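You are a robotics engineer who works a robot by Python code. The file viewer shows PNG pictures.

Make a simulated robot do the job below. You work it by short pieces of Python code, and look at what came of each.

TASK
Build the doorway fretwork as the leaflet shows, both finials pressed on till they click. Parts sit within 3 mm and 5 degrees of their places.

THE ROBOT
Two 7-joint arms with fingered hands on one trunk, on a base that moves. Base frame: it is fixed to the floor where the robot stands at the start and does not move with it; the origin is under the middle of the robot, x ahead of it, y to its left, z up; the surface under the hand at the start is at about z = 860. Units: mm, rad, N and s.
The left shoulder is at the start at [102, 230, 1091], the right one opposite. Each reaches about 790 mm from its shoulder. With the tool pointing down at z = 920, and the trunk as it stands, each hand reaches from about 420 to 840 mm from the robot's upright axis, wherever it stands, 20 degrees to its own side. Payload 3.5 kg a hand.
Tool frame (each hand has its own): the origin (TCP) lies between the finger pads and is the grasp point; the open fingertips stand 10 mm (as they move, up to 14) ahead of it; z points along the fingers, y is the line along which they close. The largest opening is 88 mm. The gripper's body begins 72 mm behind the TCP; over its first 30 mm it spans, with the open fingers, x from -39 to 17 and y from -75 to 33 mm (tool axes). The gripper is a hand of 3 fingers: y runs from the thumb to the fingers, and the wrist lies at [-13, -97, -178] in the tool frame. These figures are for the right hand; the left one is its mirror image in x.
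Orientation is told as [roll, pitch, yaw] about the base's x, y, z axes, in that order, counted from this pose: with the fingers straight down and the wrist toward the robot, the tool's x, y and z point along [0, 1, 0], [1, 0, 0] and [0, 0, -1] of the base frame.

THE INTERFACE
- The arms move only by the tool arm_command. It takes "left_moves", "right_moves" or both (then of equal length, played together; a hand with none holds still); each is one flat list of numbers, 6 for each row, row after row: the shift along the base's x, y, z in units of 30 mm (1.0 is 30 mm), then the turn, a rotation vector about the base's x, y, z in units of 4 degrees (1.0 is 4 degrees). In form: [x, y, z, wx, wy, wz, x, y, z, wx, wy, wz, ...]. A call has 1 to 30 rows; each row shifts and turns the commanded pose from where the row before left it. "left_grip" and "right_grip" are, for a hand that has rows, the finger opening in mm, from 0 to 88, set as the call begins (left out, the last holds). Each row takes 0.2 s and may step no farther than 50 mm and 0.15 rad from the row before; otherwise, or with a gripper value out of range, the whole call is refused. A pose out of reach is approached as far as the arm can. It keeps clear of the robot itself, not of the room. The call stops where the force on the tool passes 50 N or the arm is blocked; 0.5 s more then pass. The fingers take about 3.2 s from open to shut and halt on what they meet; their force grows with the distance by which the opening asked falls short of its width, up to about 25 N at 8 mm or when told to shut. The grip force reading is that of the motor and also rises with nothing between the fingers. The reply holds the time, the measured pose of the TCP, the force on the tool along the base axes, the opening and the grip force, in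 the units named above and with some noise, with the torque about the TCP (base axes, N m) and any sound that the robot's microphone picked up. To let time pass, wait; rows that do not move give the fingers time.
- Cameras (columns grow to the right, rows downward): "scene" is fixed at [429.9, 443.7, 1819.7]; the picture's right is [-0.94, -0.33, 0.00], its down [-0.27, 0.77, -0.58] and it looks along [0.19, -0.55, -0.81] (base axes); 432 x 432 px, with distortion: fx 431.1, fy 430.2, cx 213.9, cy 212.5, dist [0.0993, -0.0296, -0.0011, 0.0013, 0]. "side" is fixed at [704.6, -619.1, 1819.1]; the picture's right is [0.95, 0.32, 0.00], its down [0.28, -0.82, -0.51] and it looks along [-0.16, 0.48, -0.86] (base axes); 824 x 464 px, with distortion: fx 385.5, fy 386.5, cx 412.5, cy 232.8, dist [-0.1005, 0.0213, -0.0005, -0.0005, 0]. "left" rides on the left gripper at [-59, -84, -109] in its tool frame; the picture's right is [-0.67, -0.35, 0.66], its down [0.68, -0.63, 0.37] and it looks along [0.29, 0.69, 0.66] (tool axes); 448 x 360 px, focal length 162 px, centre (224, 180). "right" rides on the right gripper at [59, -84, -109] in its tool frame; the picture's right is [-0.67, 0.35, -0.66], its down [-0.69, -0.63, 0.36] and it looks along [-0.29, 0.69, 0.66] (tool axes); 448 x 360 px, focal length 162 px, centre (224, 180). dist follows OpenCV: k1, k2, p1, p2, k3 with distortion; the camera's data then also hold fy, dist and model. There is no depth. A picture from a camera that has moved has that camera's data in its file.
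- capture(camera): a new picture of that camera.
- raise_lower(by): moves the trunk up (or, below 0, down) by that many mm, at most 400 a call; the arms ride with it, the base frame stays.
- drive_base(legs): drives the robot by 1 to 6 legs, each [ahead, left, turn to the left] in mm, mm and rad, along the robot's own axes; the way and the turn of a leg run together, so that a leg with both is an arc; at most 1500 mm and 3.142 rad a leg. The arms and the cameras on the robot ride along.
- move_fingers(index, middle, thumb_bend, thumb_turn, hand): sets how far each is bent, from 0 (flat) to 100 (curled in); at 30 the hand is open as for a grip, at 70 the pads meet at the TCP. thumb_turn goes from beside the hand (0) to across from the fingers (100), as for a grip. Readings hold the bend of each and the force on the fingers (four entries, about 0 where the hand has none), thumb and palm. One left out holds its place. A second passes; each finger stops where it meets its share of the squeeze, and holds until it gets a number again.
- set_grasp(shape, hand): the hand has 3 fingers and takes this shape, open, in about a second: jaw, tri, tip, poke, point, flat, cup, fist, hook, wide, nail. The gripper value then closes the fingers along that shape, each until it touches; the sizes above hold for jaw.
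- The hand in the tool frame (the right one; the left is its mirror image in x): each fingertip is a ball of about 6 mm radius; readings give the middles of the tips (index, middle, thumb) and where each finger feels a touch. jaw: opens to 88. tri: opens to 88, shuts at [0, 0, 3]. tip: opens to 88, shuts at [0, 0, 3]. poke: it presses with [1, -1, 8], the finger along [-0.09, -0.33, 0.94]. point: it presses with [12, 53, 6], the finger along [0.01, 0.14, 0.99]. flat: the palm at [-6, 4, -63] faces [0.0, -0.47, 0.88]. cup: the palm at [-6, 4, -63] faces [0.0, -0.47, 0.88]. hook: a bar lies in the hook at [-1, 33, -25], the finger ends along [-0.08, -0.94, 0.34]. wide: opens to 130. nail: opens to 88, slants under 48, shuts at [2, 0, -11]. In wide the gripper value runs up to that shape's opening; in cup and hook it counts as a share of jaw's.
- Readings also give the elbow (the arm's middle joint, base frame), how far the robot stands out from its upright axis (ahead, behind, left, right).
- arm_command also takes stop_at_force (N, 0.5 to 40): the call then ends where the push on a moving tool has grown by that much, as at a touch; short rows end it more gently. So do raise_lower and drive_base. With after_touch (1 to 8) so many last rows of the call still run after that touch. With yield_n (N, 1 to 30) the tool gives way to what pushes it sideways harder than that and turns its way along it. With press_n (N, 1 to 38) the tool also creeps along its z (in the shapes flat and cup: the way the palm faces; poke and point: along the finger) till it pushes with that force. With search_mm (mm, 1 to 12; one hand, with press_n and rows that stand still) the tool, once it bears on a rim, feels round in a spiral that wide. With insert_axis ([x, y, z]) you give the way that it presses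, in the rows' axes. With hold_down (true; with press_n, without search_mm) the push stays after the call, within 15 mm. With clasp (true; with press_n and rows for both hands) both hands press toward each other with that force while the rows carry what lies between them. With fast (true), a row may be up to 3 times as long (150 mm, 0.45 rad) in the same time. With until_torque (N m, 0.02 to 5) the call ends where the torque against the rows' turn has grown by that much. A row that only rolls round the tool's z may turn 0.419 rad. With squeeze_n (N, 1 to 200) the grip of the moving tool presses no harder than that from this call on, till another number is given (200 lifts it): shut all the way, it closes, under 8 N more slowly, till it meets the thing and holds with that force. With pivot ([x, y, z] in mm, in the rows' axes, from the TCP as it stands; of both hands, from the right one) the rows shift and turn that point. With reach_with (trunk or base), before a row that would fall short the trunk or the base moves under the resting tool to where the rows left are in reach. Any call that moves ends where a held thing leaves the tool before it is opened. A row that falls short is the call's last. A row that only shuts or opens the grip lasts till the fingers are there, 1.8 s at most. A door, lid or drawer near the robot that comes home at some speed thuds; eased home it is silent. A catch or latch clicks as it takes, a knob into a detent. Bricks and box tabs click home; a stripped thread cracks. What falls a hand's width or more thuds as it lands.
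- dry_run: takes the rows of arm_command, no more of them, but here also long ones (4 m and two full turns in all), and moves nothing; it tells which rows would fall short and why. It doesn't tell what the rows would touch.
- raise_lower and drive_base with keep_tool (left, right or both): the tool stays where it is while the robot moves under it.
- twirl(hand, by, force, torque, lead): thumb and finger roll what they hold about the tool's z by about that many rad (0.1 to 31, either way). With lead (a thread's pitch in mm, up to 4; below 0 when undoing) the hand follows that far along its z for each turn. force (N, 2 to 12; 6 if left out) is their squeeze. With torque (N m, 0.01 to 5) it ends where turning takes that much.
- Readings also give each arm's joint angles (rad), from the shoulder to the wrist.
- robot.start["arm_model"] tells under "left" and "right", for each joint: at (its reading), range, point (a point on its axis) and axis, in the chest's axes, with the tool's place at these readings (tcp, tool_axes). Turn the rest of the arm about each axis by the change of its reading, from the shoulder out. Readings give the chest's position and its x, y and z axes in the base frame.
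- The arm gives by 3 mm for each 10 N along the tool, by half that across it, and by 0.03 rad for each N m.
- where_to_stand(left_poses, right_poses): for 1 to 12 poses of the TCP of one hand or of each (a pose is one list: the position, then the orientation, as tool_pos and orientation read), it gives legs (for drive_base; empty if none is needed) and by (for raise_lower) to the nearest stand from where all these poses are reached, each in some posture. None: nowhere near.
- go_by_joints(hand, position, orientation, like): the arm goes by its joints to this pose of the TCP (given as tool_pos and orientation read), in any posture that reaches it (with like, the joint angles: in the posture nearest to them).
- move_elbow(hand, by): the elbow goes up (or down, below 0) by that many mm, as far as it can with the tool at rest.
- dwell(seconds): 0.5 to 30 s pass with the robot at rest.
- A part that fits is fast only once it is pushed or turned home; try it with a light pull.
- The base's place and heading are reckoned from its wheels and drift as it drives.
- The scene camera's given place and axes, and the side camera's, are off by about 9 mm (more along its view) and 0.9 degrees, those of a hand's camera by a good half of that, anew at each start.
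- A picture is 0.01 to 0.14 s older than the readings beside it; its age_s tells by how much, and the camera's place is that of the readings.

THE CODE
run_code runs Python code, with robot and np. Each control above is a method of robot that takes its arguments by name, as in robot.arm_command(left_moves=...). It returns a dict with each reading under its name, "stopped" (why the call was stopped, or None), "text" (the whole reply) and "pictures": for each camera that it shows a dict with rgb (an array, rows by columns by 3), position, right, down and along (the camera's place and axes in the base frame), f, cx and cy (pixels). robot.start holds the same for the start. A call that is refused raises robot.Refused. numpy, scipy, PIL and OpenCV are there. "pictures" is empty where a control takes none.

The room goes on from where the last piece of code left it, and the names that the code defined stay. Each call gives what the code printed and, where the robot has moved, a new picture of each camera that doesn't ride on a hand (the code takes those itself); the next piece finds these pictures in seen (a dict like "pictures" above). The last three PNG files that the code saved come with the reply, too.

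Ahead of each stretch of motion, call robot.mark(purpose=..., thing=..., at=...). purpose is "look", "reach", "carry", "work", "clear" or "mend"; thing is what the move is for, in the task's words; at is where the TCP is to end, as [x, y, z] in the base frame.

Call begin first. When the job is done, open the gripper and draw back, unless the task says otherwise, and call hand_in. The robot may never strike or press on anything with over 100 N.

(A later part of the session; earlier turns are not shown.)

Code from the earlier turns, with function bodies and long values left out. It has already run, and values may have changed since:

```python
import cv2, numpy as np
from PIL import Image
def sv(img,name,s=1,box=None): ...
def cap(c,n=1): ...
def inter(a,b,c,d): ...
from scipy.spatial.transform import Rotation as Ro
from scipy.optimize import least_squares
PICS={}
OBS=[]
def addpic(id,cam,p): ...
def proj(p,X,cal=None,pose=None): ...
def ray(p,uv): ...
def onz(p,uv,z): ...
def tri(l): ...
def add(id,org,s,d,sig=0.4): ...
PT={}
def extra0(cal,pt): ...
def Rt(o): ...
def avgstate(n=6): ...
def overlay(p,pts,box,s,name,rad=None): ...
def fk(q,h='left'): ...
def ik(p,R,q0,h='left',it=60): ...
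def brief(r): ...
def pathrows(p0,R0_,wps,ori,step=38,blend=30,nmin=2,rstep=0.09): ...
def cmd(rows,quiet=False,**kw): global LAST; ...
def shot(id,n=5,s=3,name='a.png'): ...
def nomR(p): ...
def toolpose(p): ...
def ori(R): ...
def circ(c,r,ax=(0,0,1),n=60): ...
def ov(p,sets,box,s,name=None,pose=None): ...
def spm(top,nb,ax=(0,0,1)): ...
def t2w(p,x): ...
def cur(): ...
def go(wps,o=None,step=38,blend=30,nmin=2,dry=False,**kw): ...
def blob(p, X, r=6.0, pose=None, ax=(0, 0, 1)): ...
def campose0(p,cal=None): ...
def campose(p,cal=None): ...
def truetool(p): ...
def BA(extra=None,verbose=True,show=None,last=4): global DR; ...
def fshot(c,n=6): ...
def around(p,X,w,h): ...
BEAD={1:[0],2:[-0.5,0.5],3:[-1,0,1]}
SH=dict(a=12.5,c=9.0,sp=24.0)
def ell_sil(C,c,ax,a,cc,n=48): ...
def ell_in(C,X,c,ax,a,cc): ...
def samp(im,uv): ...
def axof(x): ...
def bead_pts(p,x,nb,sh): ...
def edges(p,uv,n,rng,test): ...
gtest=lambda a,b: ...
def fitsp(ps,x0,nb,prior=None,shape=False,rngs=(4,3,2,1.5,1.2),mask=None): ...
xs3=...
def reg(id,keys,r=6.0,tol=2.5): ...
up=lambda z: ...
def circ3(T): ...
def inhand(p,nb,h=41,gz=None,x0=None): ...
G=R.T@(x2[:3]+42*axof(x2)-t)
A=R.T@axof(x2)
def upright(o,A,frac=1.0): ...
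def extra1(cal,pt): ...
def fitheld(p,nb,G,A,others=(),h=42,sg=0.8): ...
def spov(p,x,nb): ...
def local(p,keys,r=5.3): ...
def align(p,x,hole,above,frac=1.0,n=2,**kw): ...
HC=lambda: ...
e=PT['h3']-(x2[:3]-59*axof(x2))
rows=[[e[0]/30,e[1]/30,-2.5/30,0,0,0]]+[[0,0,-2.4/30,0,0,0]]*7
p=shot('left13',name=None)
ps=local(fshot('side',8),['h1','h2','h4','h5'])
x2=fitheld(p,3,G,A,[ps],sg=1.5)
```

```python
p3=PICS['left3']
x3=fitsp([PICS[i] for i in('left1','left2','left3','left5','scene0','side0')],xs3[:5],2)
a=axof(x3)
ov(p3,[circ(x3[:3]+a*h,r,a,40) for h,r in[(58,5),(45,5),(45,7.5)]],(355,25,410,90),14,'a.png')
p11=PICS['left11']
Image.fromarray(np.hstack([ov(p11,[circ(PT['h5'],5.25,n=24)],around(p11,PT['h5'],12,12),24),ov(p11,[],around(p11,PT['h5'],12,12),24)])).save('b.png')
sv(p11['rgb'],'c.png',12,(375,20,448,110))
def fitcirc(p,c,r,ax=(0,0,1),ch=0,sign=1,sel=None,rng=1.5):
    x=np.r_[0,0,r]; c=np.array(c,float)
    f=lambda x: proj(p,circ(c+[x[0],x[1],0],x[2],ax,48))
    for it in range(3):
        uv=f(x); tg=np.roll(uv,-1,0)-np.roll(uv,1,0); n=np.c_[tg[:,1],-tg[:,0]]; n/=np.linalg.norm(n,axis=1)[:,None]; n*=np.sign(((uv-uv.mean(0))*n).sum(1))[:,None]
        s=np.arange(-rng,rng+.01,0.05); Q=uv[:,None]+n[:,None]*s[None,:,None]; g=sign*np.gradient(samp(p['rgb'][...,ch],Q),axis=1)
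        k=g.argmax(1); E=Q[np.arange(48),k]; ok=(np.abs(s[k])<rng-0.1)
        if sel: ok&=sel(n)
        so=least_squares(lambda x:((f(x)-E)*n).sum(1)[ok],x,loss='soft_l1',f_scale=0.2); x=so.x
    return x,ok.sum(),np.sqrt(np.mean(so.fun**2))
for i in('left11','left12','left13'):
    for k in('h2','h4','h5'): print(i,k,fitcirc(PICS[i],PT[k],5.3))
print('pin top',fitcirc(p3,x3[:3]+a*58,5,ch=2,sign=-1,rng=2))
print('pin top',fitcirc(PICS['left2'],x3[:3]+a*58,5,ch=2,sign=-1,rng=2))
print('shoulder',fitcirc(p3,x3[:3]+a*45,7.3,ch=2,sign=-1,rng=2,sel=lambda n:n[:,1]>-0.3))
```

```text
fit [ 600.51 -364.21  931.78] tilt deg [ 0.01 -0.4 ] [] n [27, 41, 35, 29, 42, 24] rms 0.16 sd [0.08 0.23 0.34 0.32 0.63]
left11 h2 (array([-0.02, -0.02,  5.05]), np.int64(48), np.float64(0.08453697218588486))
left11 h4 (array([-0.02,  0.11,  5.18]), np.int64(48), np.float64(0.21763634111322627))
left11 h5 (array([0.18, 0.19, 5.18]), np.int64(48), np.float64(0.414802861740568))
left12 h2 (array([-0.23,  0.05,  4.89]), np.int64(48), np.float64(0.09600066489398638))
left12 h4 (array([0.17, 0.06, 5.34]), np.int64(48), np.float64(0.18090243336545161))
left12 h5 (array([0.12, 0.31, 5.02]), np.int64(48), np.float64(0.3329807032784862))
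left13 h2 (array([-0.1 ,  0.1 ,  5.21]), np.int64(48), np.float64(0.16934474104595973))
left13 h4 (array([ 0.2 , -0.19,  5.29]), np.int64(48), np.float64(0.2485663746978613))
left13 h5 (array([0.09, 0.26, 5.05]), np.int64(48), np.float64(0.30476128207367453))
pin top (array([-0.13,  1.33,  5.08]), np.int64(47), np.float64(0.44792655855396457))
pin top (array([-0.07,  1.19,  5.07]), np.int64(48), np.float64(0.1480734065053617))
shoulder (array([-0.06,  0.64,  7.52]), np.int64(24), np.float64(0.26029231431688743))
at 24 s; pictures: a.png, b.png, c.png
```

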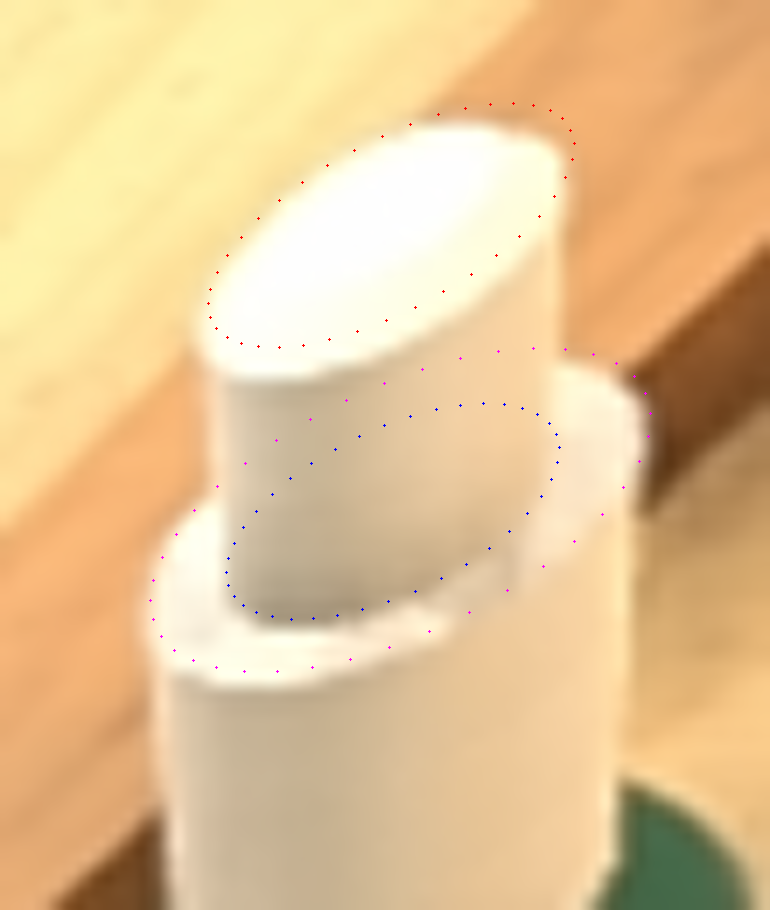

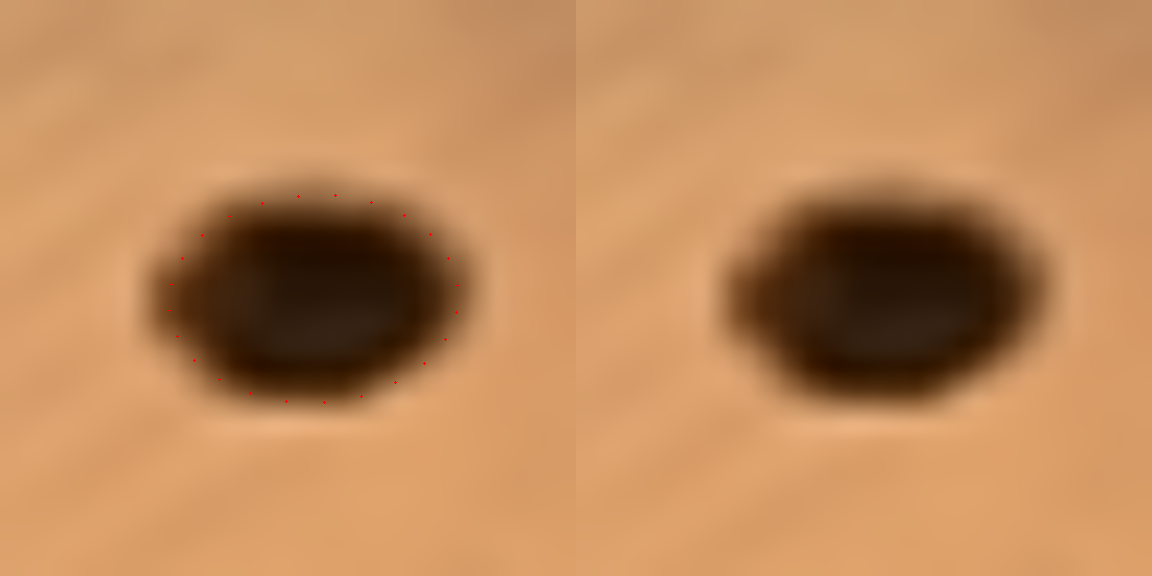

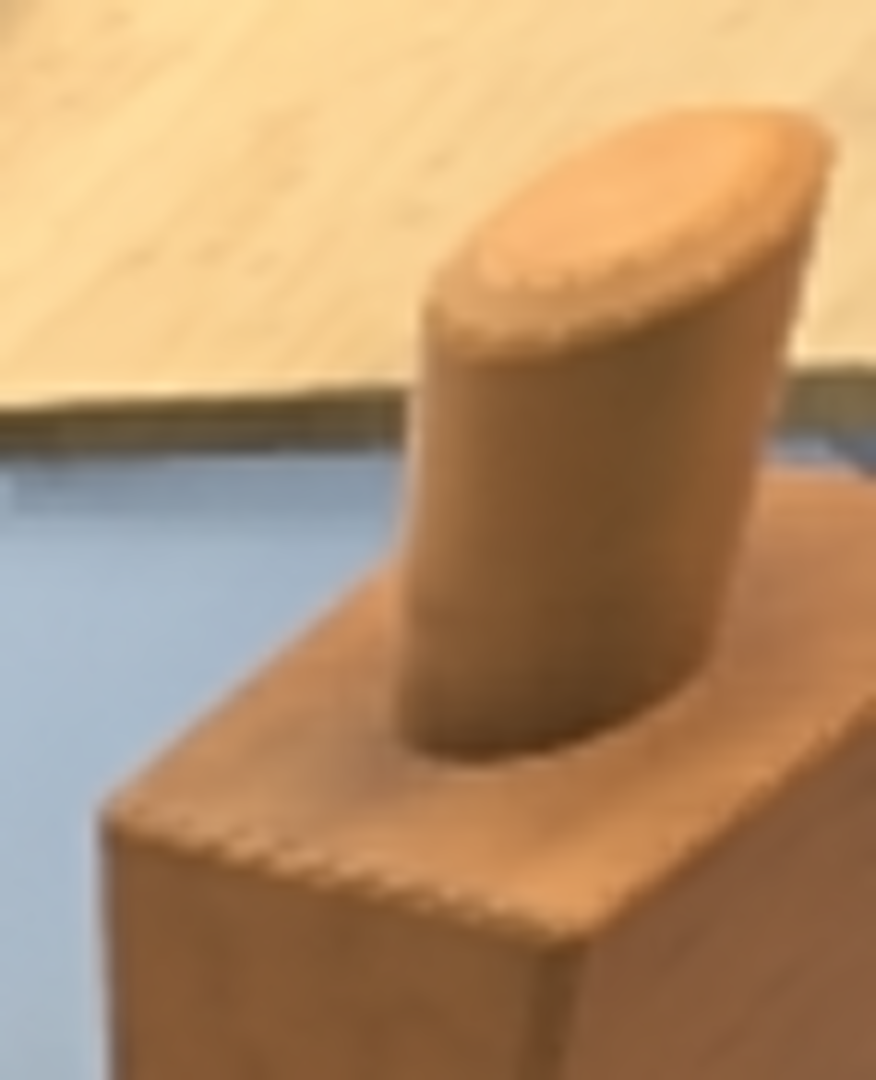

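```python
LT=58.5
def pinend(p,x,rng=1.6):
    a=axof(x); c=x[:3]-(LT-1.2)*a
    dv=proj(p,c-5*a)-proj(p,c); dv/=np.linalg.norm(dv); y=np.zeros(2)
    f=lambda y: proj(p,circ(c+[y[0],y[1],0],5.0,a,48))
    for it in range(4):
        uv=f(y); tg=np.roll(uv,-1,0)-np.roll(uv,1,0); n=np.c_[tg[:,1],-tg[:,0]]; n/=np.linalg.norm(n,axis=1)[:,None]; n*=np.sign(((uv-uv.mean(0))*n).sum(1))[:,None]
        s=np.arange(-rng,rng+.01,0.05); Q=uv[:,None]+n[:,None]*s[None,:,None]; g=-np.gradient(samp(p['rgb'][...,2],Q),axis=1)
        k=g.argmax(1); E=Q[np.arange(48),k]; ok=(np.abs(s[k])<rng-0.1)&(n@dv>0.35)
        so=least_squares(lambda y:((f(y)-E)*n).sum(1)[ok],y,loss='soft_l1',f_scale=0.2); y=so.x
    print('pin end corr',y,ok.sum(),round(np.sqrt(np.mean(so.fun**2)),2))
    return x[:3]-LT*a+[y[0],y[1],0]
print('now',PT['h3']-pinend(p,x2))
x12=np.r_[669.12,148.44,949.53,0.002,0.002]; print('before',PT['h3']-pinend(PICS['left12'],x12))
t,R=truetool(p); G=R.T@(x2[:3]+42*axof(x2)-t); A=R.T@axof(x2)
e=PT['h3']-(pinend(p,x2)+x2[:3]-LT*axof(x2))/2; print(e)
robot.mark(purpose="mend",thing="three-bead spindle",at=[673,149,970])
r=cmd([[0,0,1.8/30,0,0,0],[e[0]/30,e[1]/30,0,0,0,0]])
def lookins(id,hole,nb,vis,sg=1.0,extra=None):
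    global ps
    p=shot(id,name=None); reg(id,vis+['t0','t1'],r=5.3,tol=4); BA(extra or extra1,verbose=False)
    ps=local(fshot('side',8),vis)
    x=fitheld(p,nb,G,A,[ps],sg=sg); tp=pinend(p,x); tf=x[:3]-LT*axof(x)
    print('err fit',PT[hole]-tf,'err pin edge',PT[hole]-tp)
    ov(p,spov(p,x,nb)[:-1]+HC()+[circ(tp+[0,0,1.2],5,n=24)],(205,185,330,260),11,'a.png')
    ov(ps,[],around(ps,x[:3]-[0,0,20],22,22),14,'b.png')
    return p,x,tp,tf
p,x2,tp,tf=lookins('left14','h3',3,['h1','h2','h4','h5'])
```

```text
pin end corr [-0.29 -0.41] 19 0.1
now [ 2.38  0.49 -0.25]
pin end corr [-0.4  0. ] 19 0.12
before [ 0.69  0.37 -4.47]
pin end corr [-0.29 -0.41] 19 0.1
[ 2.24  0.29 -0.25]
t 25.2 stop None pos [674.2, 148.2, 985.0] ori [0.019, -0.027, -0.603] F [0.2, -0.1, -0.3] T [0.0, 0.01, 0.01] open 9.0 gf 1.9 ff [1.7, 0.9, 0.0, 0.0, 2.3, 0.1] tips [[-5.0, 11.1, 3.0], [8.6, 10.6, 2.9], [-0.2, -11.8, 2.5]]
   * left_touch: [[-3.3, 7.3, 4.4], [6.0, 7.0, 4.8], [0.5, -7.3, 2.7]]
   * left joints allow a turn about the tool's z of: [0.698, -1.92]
local shift [0.04 0.  ] 4 [0.08 0.02]
fit [671.59 148.2  947.43] tilt deg [ 1.14 -0.25] [] n [23, 52] rms 0.13 sd [0.28 0.14 0.53 0.69 0.4 ]
grip pt in tool [-0.98 -1.64 -3.5 ] was [-1.12 -1.27 -3.14] tip [670.44 148.45 889.44] top [ 672.75  147.95 1005.42]
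pin end corr [-0.97 -0.17] 19 0.12
err fit [-1.47  0.06 -2.17] err pin edge [-0.49  0.24 -2.17]
at 25 s; pictures: scene, side, a.png, b.png
```

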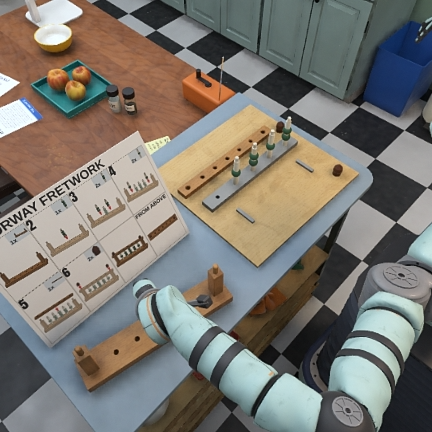

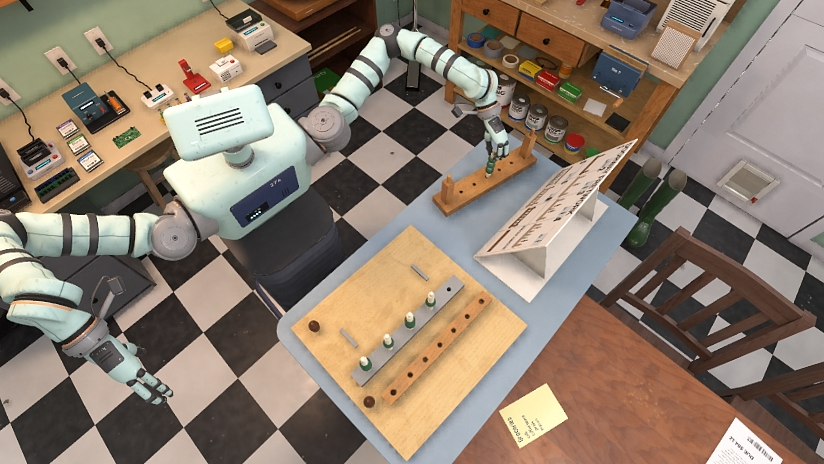

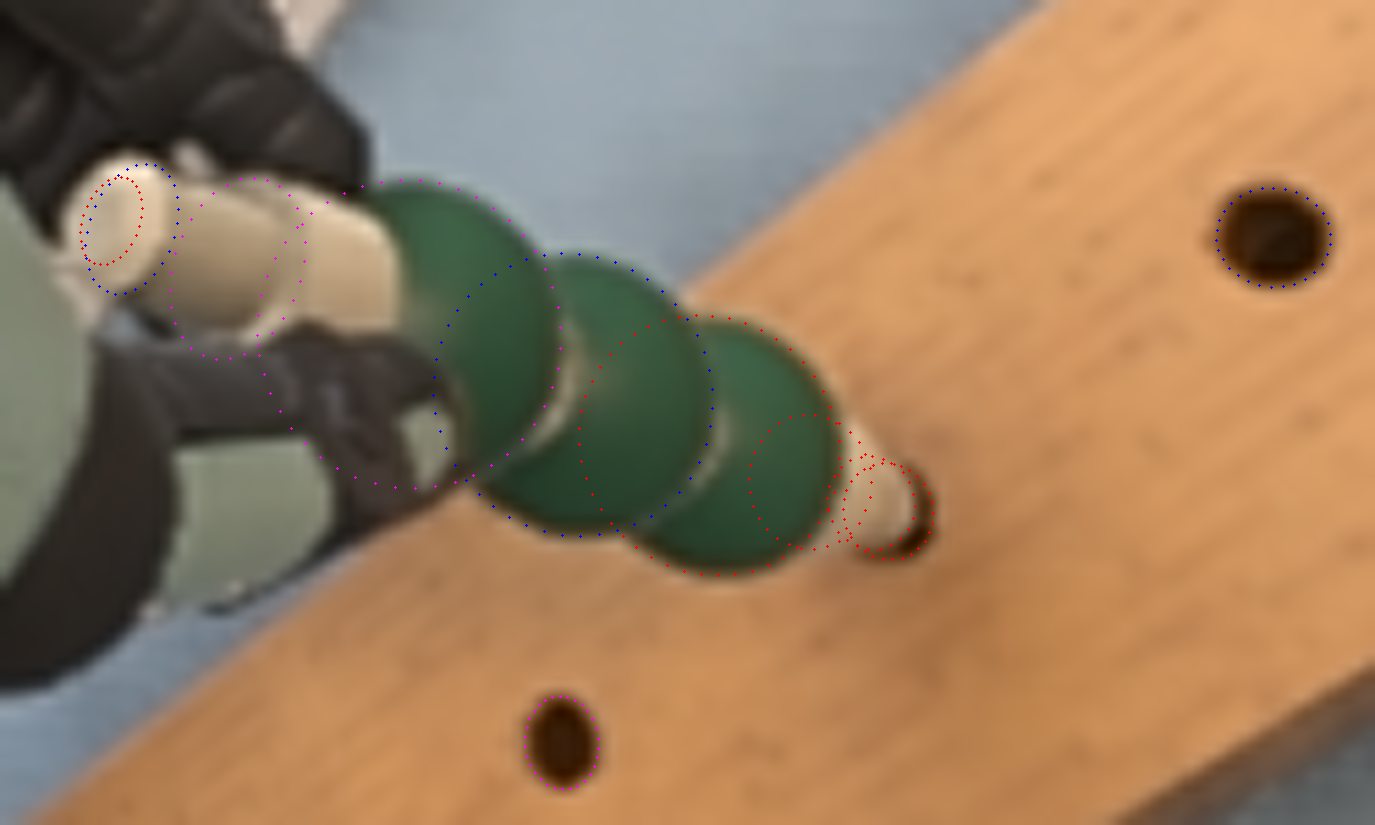

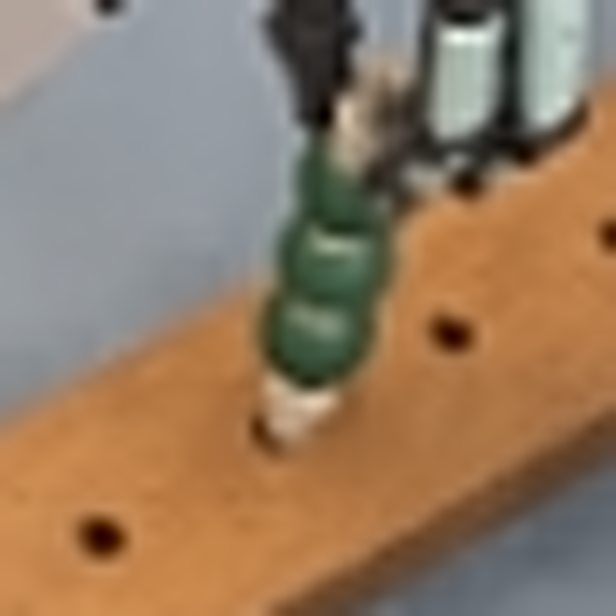

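```python
r=cmd([[-0.3/30,0,-1.3/30,0,0,0]]+[[0,0,-1.3/30,0,0,0]]*3,stop_at_force=2)
p,x2,tp,tf=lookins('left15','h3',3,['h1','h2','h4','h5'])
```

```text
t 26.3 stop None pos [674.2, 149.2, 981.7] ori [0.019, -0.027, -0.603] F [-0.6, 0.5, -0.1] T [0.0, 0.01, 0.01] open 8.2 gf 0.0 ff [0.7, 0.4, 0.0, 0.1, 0.9, 0.0] tips [[-4.3, 11.7, 4.3], [8.6, 10.6, 2.9], [-0.2, -11.8, 2.5]]
   * left_touch: [[-2.9, 6.7, 3.4], [5.0, 6.5, 2.7], [-0.1, -7.5, 4.1]]
   * left joints allow a turn about the tool's z of: [0.698, -1.92]
local shift [0.05 0.  ] 4 [0.08 0.02]
fit [670.92 149.33 943.17] tilt deg [1.88 0.36] [] n [23, 47] rms 0.12 sd [0.29 0.14 0.52 0.65 0.38]
grip pt in tool [-0.71 -1.75 -3.06] was [-1.12 -1.27 -3.14] tip [669.01 148.97 885.2 ] top [ 672.82  149.7  1001.14]
pin end corr [ 0.58 -0.28] 19 0.18
err fit [ 0.02 -0.34  2.08] err pin edge [-0.56 -0.07  2.08]
at 26 s; pictures: scene, side, a.png, b.png
```

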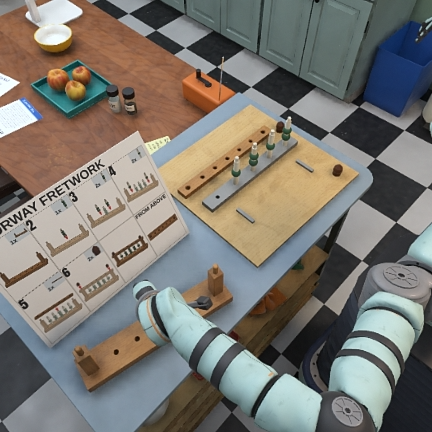

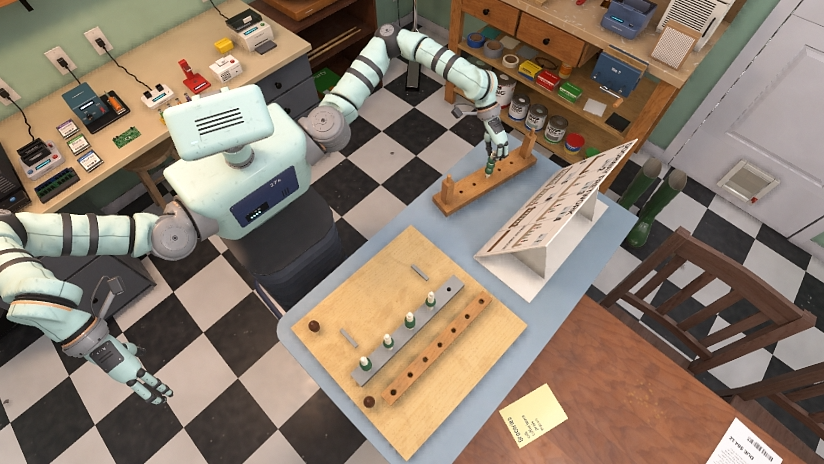

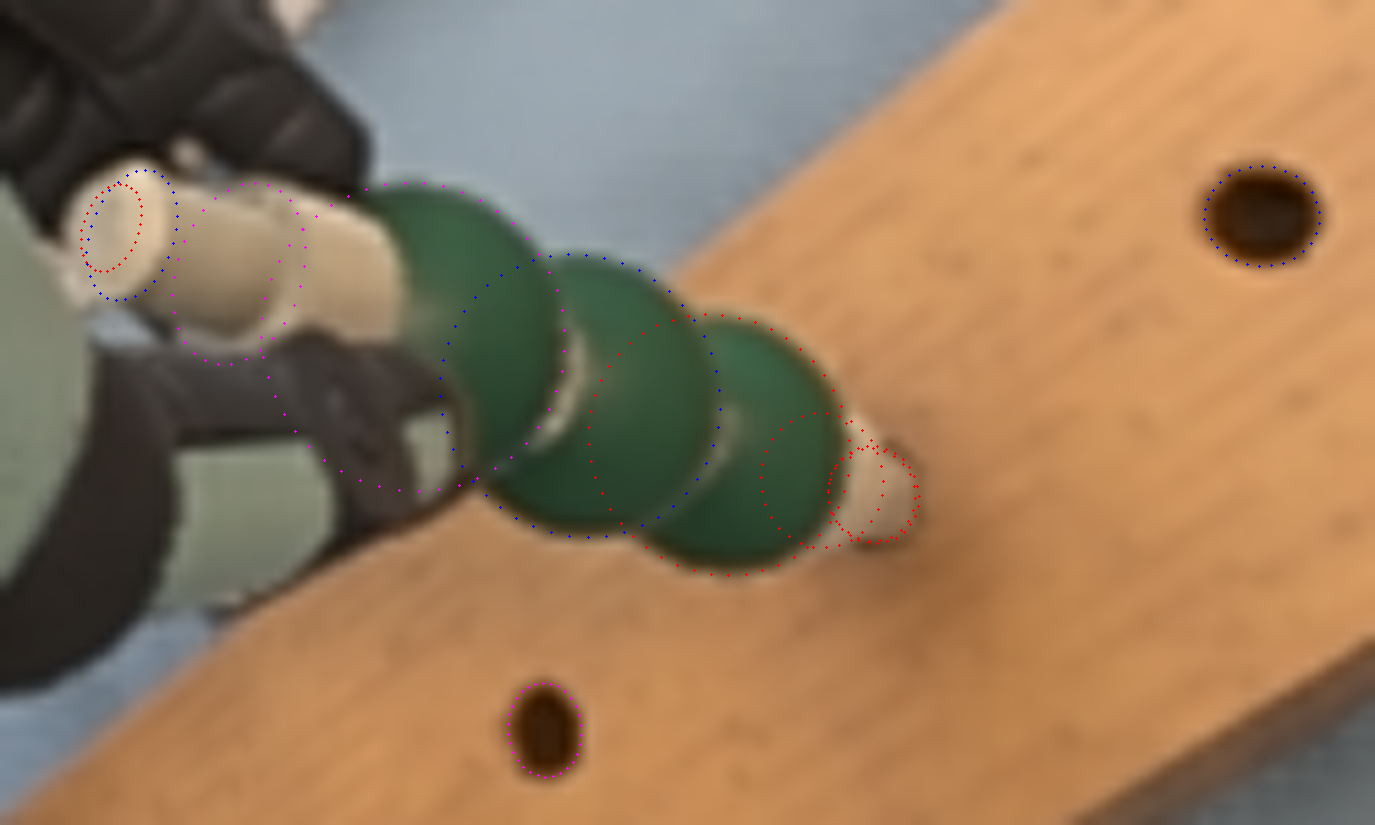

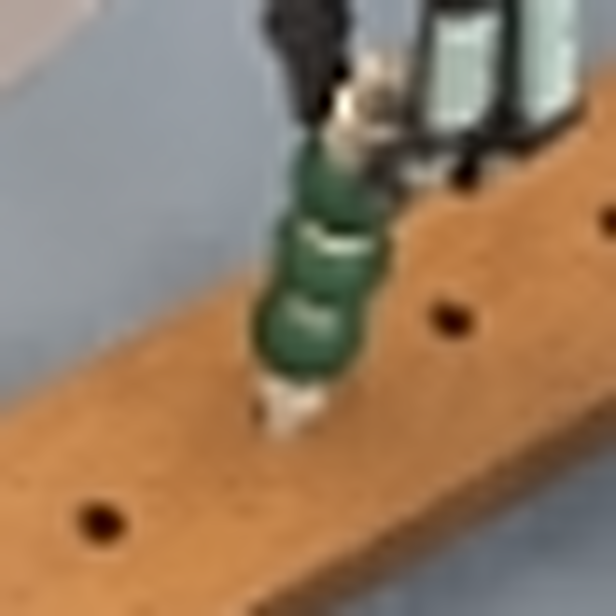

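```python
robot.mark(purpose="carry",thing="three-bead spindle",at=[671,149,970])
r=cmd([[-1.0/30,-0.2/30,-2/30,0,0,0]]*3+[[0,0,-2/30,0,0,0]]*3,stop_at_force=2.5)
p,x2,tp,tf=lookins('left16','h3',3,['h1','h2','h4','h5'],sg=2)
print('shoulder over base',(x2[:3]-45*axof(x2))-PT['h3'])
```

```text
t 28.4 stop stopped in row 6 (left hand): the force on the tool changed by as much as was asked; the commanded pose now lies on the row's line, as far along as the tool got pos [671.6, 147.5, 969.9] ori [0.021, -0.029, -0.603] F [0.7, -0.7, 0.9] T [0.04, 0.01, 0.01] open 8.1 gf 0.8 ff [0.9, 0.5, 0.1, 0.0, 1.4, 0.1] tips [[-4.3, 11.7, 4.3], [8.8, 10.1, 3.8], [-0.2, -11.8, 2.5]]
   * left_touch: [[-3.2, 7.0, 5.4], [6.2, 8.4, 10.2], [-0.3, -7.1, 4.6]]
   * left joints allow a turn about the tool's z of: [0.698, -1.92]
   * stopped in row 6 (left hand): the force on the tool changed by as much as was asked; the commanded pose now lies on the row's line, as far along as the tool got
local shift [ 0.05 -0.  ] 4 [0.09 0.02]
fit [668.77 148.65 932.07] tilt deg [ 0.47 -0.66] [] n [21, 46] rms 0.12 sd [0.32 0.15 0.64 0.81 0.43]
grip pt in tool [-0.74 -1.35 -3.6 ] was [-1.12 -1.27 -3.14] tip [668.29 149.33 874.08] top [669.24 147.98 990.06]
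pin end corr [4.26 1.11] 18 0.43
err fit [ 0.83 -0.64 13.12] err pin edge [-3.43 -1.76 13.12]
shoulder over base [-0.72  0.49  0.38]
at 28 s; pictures: scene, side, a.png, b.png
```

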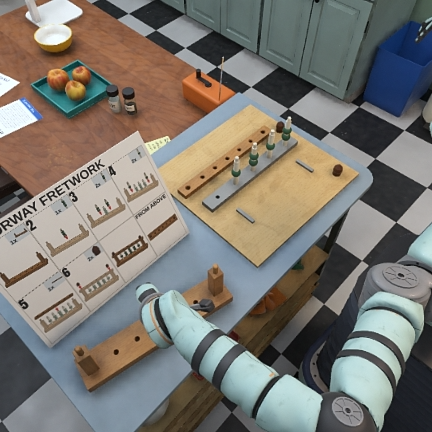

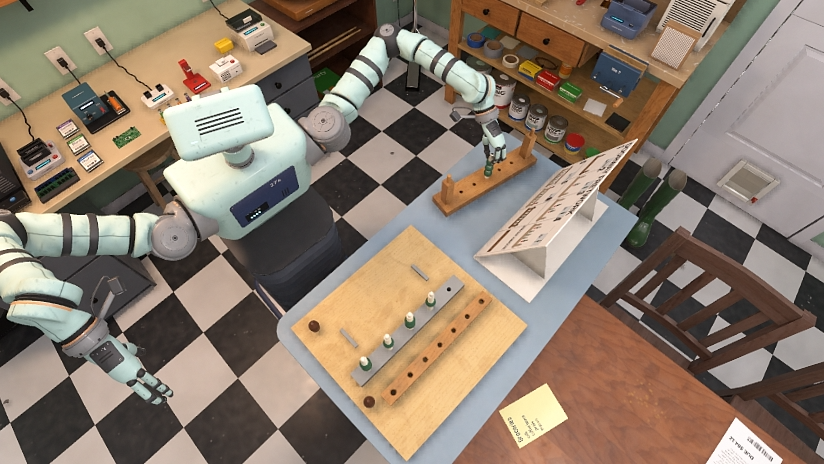

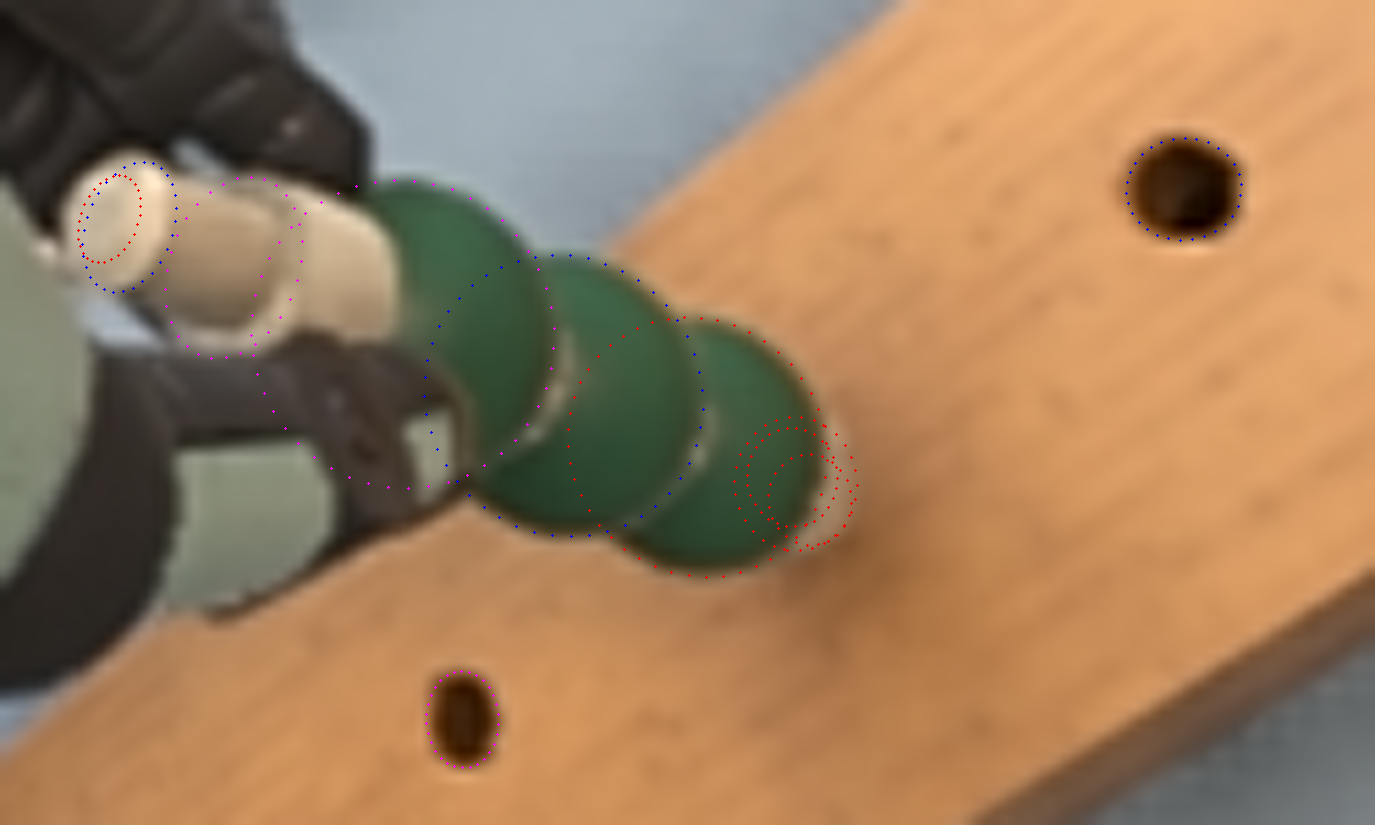

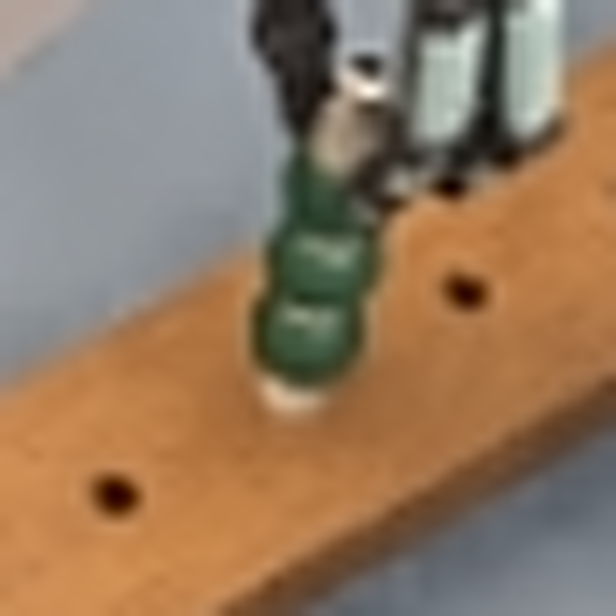

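```python
def pnp(id,keys,r=5.6,tol=3.5,quiet=False):
    p=PICS[id]; p.pop('pose',None); C0,Rc=campose0(p); z=np.zeros(6)
    for it in range(2):
        X=[];UV=[];K=[]
        for k in keys:
            uv=proj(p,PT[k])
            if not(10<uv[0]<438 and 10<uv[1]<350): continue
            b=blob(p,PT[k],r)
            if b is None or np.linalg.norm(b-uv)>(tol if it==0 else 1.0): continue
            ring=samp(p['rgb'][...,0],proj(p,circ(PT[k],r*1.7,n=24))+b-uv)-samp(p['rgb'][...,2],proj(p,circ(PT[k],r*1.7,n=24))+b-uv)
            if ring.min()<0.72*np.median(ring) or np.median(ring)<50 or samp(p['rgb'][...,0],b[None])[0]>110: continue
            X.append(PT[k]);UV.append(b);K.append(k)
        if not X: print('no marks'); return p
        f=lambda z:(C0+z[:3],Ro.from_rotvec(z[3:]).as_matrix()@Rc)
        s=least_squares(lambda z:np.r_[((proj(p,np.array(X),pose=f(z))-UV)/0.25).ravel(),z/np.r_[[0.9]*3,[0.0025]*3]],z,loss='soft_l1',f_scale=2,x_scale='jac'); z=s.x; p['pose']=f(z)
    p['marks']=list(zip(K,UV))
    if not quiet: print('pnp',K,z*[1,1,1,1e3,1e3,1e3],'rms',round(np.sqrt(np.mean(s.fun[:-6]**2))*0.25,2))
    return p
TK=['t%d'%i for i in range(7)]; HK=['h%d'%i for i in range(1,6)]
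SP={}
for k,nb in(('s2',1),('s3',2),('s4',1),('s5',2)):
    SP[k]=fitsp([PICS[i] for i in('left1','scene0','side0')+(('left2','left3') if k<'s4' else ())],np.r_[PT[k]-[0,0,58],0,0],nb,prior=lambda x:np.r_[x[3:5]/0.002])
ZC=np.mean([SP[k][2] for k in SP]); print(ZC)
HG=37.5; GS=np.array([-1.3,-3.0,0.5])
NID=[17]
def nid(): NID[0]+=1; return 'left%d'%NID[0]
robot.mark(purpose="clear",thing="three-bead spindle",at=[671,148,1030])
r=cmd([[0]*6]*2,left_grip=30)
o=[0,0,-0.5]; tg=SP['s3'][:3]+[0,0,HG]-Rt(o)@GS
robot.mark(purpose="reach",thing="two-bead spindle",at=[float(v) for v in tg])
t,R=cur()
r=go([t+[0,0,78],[625,-100,1055],tg+[0,0,80],tg+[0,0,36]],o,step=44,blend=38)
p=shot(nid()); pnp('left%d'%NID[0],TK)
x1=fitsp([p],SP['s3'],2,prior=up(ZC))
t,R=truetool(p); print(R.T@(x1[:3]+[0,0,HG]-t))
pc=local(fshot('scene',8),['h1','h2','h4','h5']); ps=local(fshot('side',8),['h1','h2','h4','h5'])
xq=fitsp([pc,ps],np.r_[PT['h3']+[0,0,45],0,0],3); print(xq[:3]-PT['h3'])
sv(pc['rgb'],'b.png',6,(60,255,245,400))
```

```text
fit [ 631.05 -301.37  931.81] tilt deg [0. 0.] [] n [13, 29, 23, 29, 25] rms 0.11 sd [0.18 0.15 0.51 0.11 0.11]
fit [ 600.46 -364.15  931.81] tilt deg [-0.   -0.01] [] n [27, 42, 24, 42, 35] rms 0.16 sd [0.08 0.21 0.37 0.11 0.11]
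fit [ 569.5  -427.54  931.46] tilt deg [0. 0.] [] n [16, 29, 22] rms 0.11 sd [0.29 0.32 0.59 0.11 0.11]
fit [ 538.69 -490.32  931.85] tilt deg [-0. -0.] [] n [39, 33, 21] rms 0.16 sd [0.26 0.3  0.67 0.11 0.11]
931.7331974855927
t 30.4 stop None pos [671.6, 147.6, 969.8] ori [0.019, -0.029, -0.603] F [-0.2, 0.2, -0.5] T [0.02, -0.02, 0.01] open 31.0 gf 0.1 ff [0.1, 0.1, 0.0, 0.0, 0.0, 0.0] tips [[-5.3, 20.0, 2.4], [9.4, 21.6, 3.7], [0.2, -21.5, 2.2]]
   * left_mean force: [0.1, 0.19, 0.26]
   * right_mean force: [0.1, -0.06, 0.04]
   * left joints allow a turn about the tool's z of: [0.698, -1.92]
t 35.3 stop None pos [605.1, -365.7, 1007.6] ori [0.004, -0.002, -0.501] F [-0.5, 0.3, -0.1] T [-0.01, 0.01, 0.01] open 31.0 gf 0.1 ff [0.0, 0.1, 0.1, 0.0, 0.1, 0.1] tips [[-5.3, 20.0, 2.4], [9.4, 21.6, 3.7], [0.2, -21.5, 2.2]]
   * left joints allow a turn about the tool's z of: [2.269, -1.396]
   cam-derived [ 606.28 -362.85 1009.17] [0.0024, -0.0051, -0.4973] aim [ 603.72 -364.45 1005.81]
pnp ['t2', 't3', 't4', 't6'] [-0.7  -1.04 -0.45 -0.86  1.44 -3.16] rms 0.08
fit [ 600.62 -364.03  931.78] tilt deg [0.   0.01] [] n [31] rms 0.1 sd [0.34 0.15 0.49 0.28 0.26]
[-2.14 -4.55 39.27]
local shift [ 0.02 -0.03] 4 [0.09 0.03]
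local shift [ 0.04 -0.02] 4 [0.09 0.07]
fit [668.9  148.85 931.96] tilt deg [ 0.15 -0.35] [] n [29, 57] rms 0.1 sd [0.26 0.47 0.72 0.71 1.14]
[-0.22  0.16 45.27]
at 35 s; pictures: scene, side, a.png, b.png
```

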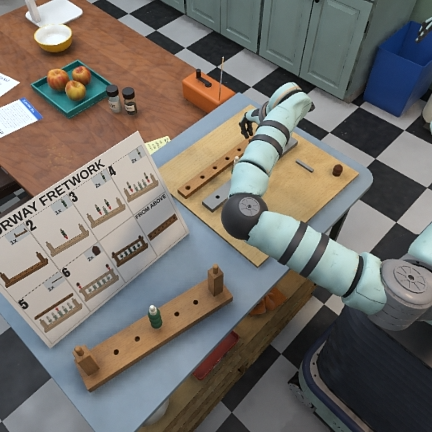

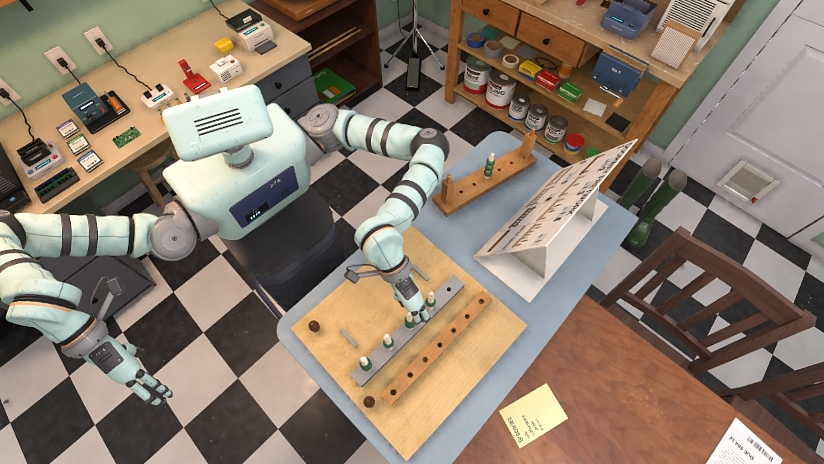

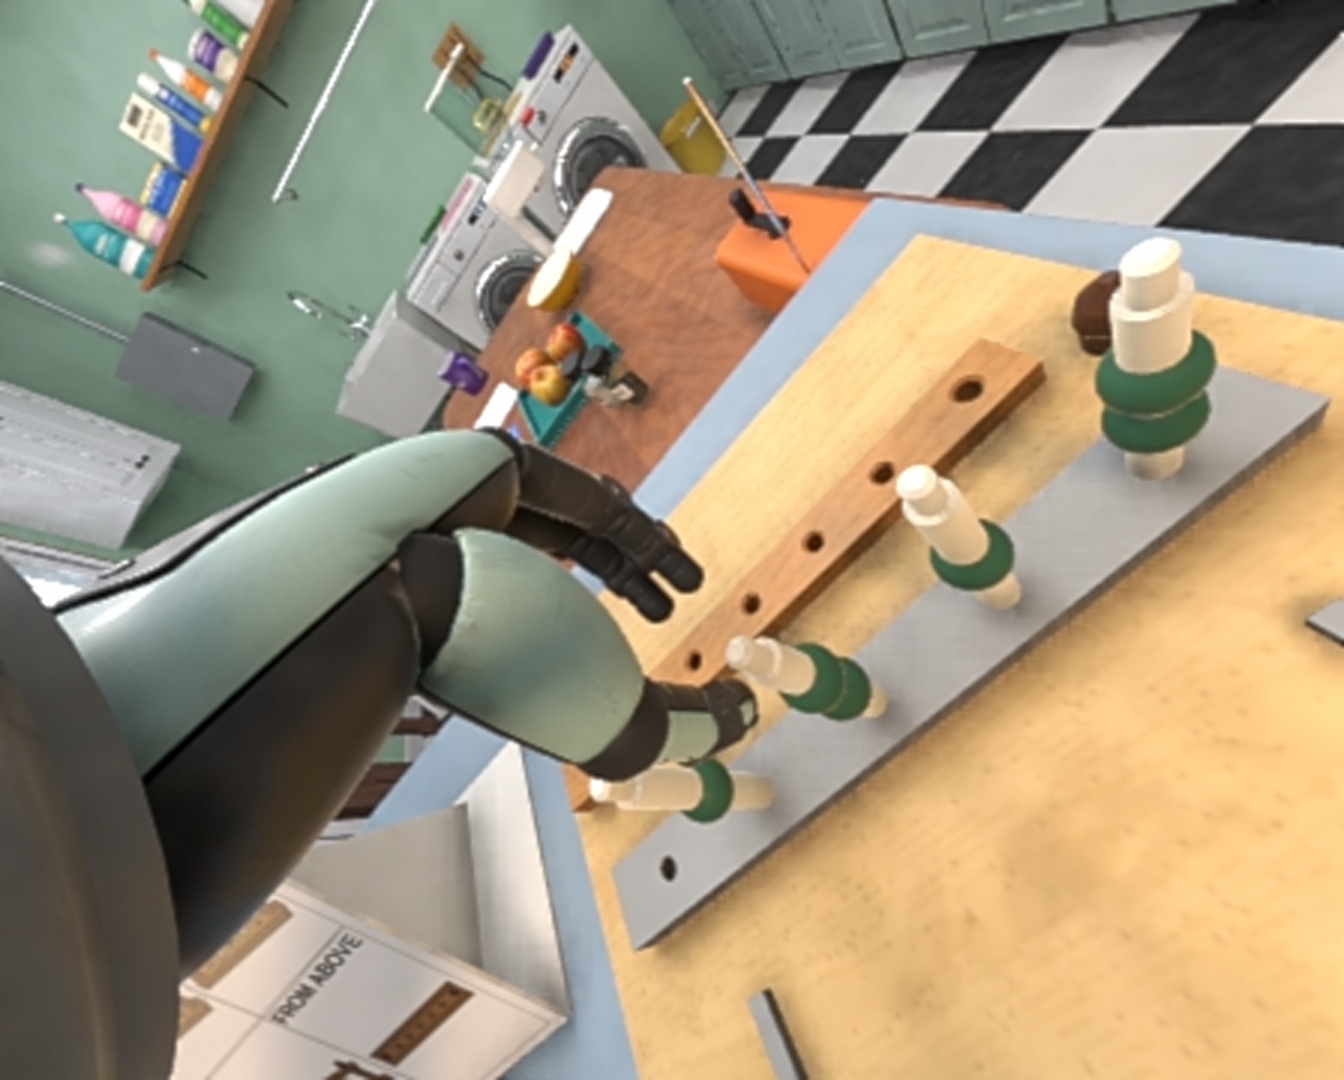

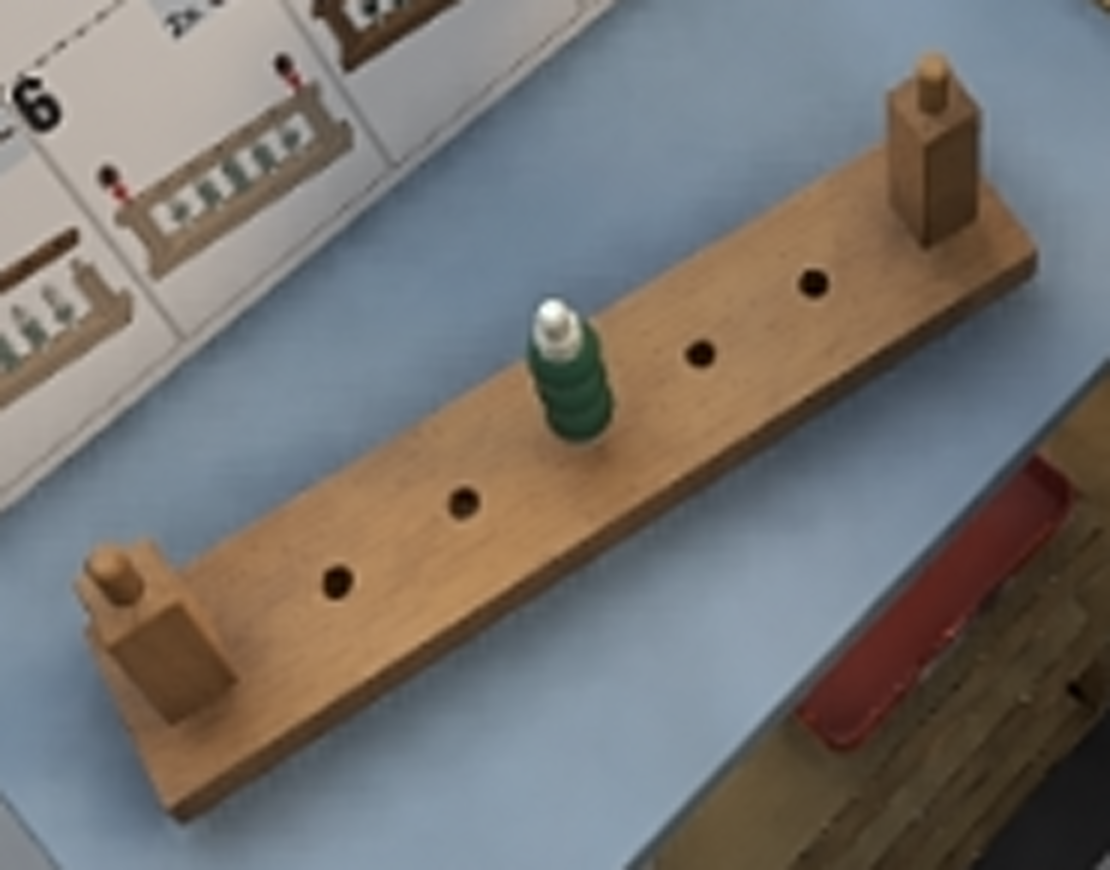

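```python
def see(k,nb,name='a.png',held=False):
    id=nid(); p=shot(id,name=None); pnp(id,TK)
    pr=(lambda x:np.r_[(x[:3]-50*axof(x)-(np.r_[SP[k][:2],ZC]-[0,0,50]))/0.6]) if held else up(ZC)
    x=fitsp([p],SP[k],nb,prior=pr)
    t,R=truetool(p); g=R.T@(x[:3]+HG*axof(x)-t); print('neck in tool',g)
    ov(p,spov(p,x,nb),(195,165,300,265),8,name)
    return p,x,g,R
def descend(g,R,grip=23):
    d=R@(g-GS); fz=[0.2,0.33,0.3,0.17]; fx=[0.5,0.5,0,0]
    return cmd([[d[0]*a/30,d[1]*a/30,d[2]*b/30,0,0,0] for a,b in zip(fx,fz)],left_grip=grip)
def pinch(k,nb):
    global G,A
    p,x,g,R=see(k,nb)
    e=g-GS
    if abs(e[0])>0.8 or abs(e[1])>1.3 or abs(e[2])>2.5:
        if np.linalg.norm(e)>5: raise RuntimeError('far off')
        cmd([[*(R@e/30),0,0,0]]); p,x,g,R=see(k,nb); e=g-GS
        if abs(e[0])>1.2 or abs(e[1])>1.6 or abs(e[2])>3: raise RuntimeError('still off')
    cmd([[0]*6]*2,left_grip=10,squeeze_n=5)
    p,x,g,R=see(k,nb,'b.png',True)
    t,R=truetool(p); G=R.T@(x[:3]+42*axof(x)-t); A=R.T@axof(x)
descend(R.T@(x1[:3]+[0,0,HG]-t),R)
pinch('s3',2)
```

```text
t 36.5 stop None pos [603.7, -365.1, 968.0] ori [0.004, -0.002, -0.501] F [-0.5, -0.1, -0.2] T [0.01, -0.01, -0.02] open 21.1 gf 0.0 ff [0.1, 0.0, 0.1, 0.0, 0.0, 0.1] tips [[-4.7, 16.1, 2.4], [8.9, 17.2, 3.3], [0.3, -17.9, 3.1]]
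   * left joints allow a turn about the tool's z of: [2.269, -1.571]
pnp ['t4', 't6'] [-0.5   0.32  0.18 -0.1   0.75  0.33] rms 0.11
fit [ 600.06 -364.6   931.7 ] tilt deg [-0.    0.01] [] n [22] rms 0.09 sd [0.48 0.15 0.49 0.28 0.27]
neck in tool [-1.3  -1.7  -0.95]
t 37.0 stop None pos [604.1, -366.9, 969.4] ori [0.004, -0.002, -0.501] F [0.6, 0.5, 0.2] T [-0.04, -0.01, -0.04] open 21.9 gf 0.1 ff [0.0, 0.0, 0.0, 0.1, 0.1, 0.1] tips [[-4.7, 16.1, 2.4], [9.3, 18.5, 3.5], [0.3, -17.9, 3.1]]
   * left joints allow a turn about the tool's z of: [2.269, -1.571]
pnp ['t4', 't6'] [-0.68 -0.36  0.4  -1.09  0.67 -0.77] rms 0.09
fit [ 600.21 -364.4   931.7 ] tilt deg [-0.01  0.01] [] n [23] rms 0.1 sd [0.38 0.16 0.49 0.28 0.27]
neck in tool [-1.19 -3.59  0.67]
t 38.0 stop None pos [604.1, -366.8, 969.3] ori [0.004, -0.002, -0.501] F [-0.6, -0.1, 0.3] T [0.02, -0.01, 0.01] open 12.3 gf 3.5 ff [1.8, 0.3, 0.0, 0.1, 2.0, 0.0] tips [[-5.1, 12.6, 3.6], [8.7, 12.0, 2.9], [-0.6, -11.4, 2.2]]
   * left_mean force: [0.11, -0.02, 0.12]
   * left_touch: [[-3.0, 7.8, 3.2], -, [0.4, -6.2, 2.3]]
   * right_mean force: [0.22, -0.16, 0.27]
   * left joints allow a turn about the tool's z of: [2.269, -1.571]
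pnp ['t4', 't6'] [-0.6  -0.38  0.36 -1.39  0.75 -0.33] rms 0.11
fit [ 602.16 -364.76  931.66] tilt deg [ 1.93 -0.6 ] [] n [26] rms 0.1 sd [0.5  0.15 0.58 0.88 0.52]
neck in tool [-0.43 -0.59  0.65]
at 38 s; pictures: scene, side, a.png, b.png
```

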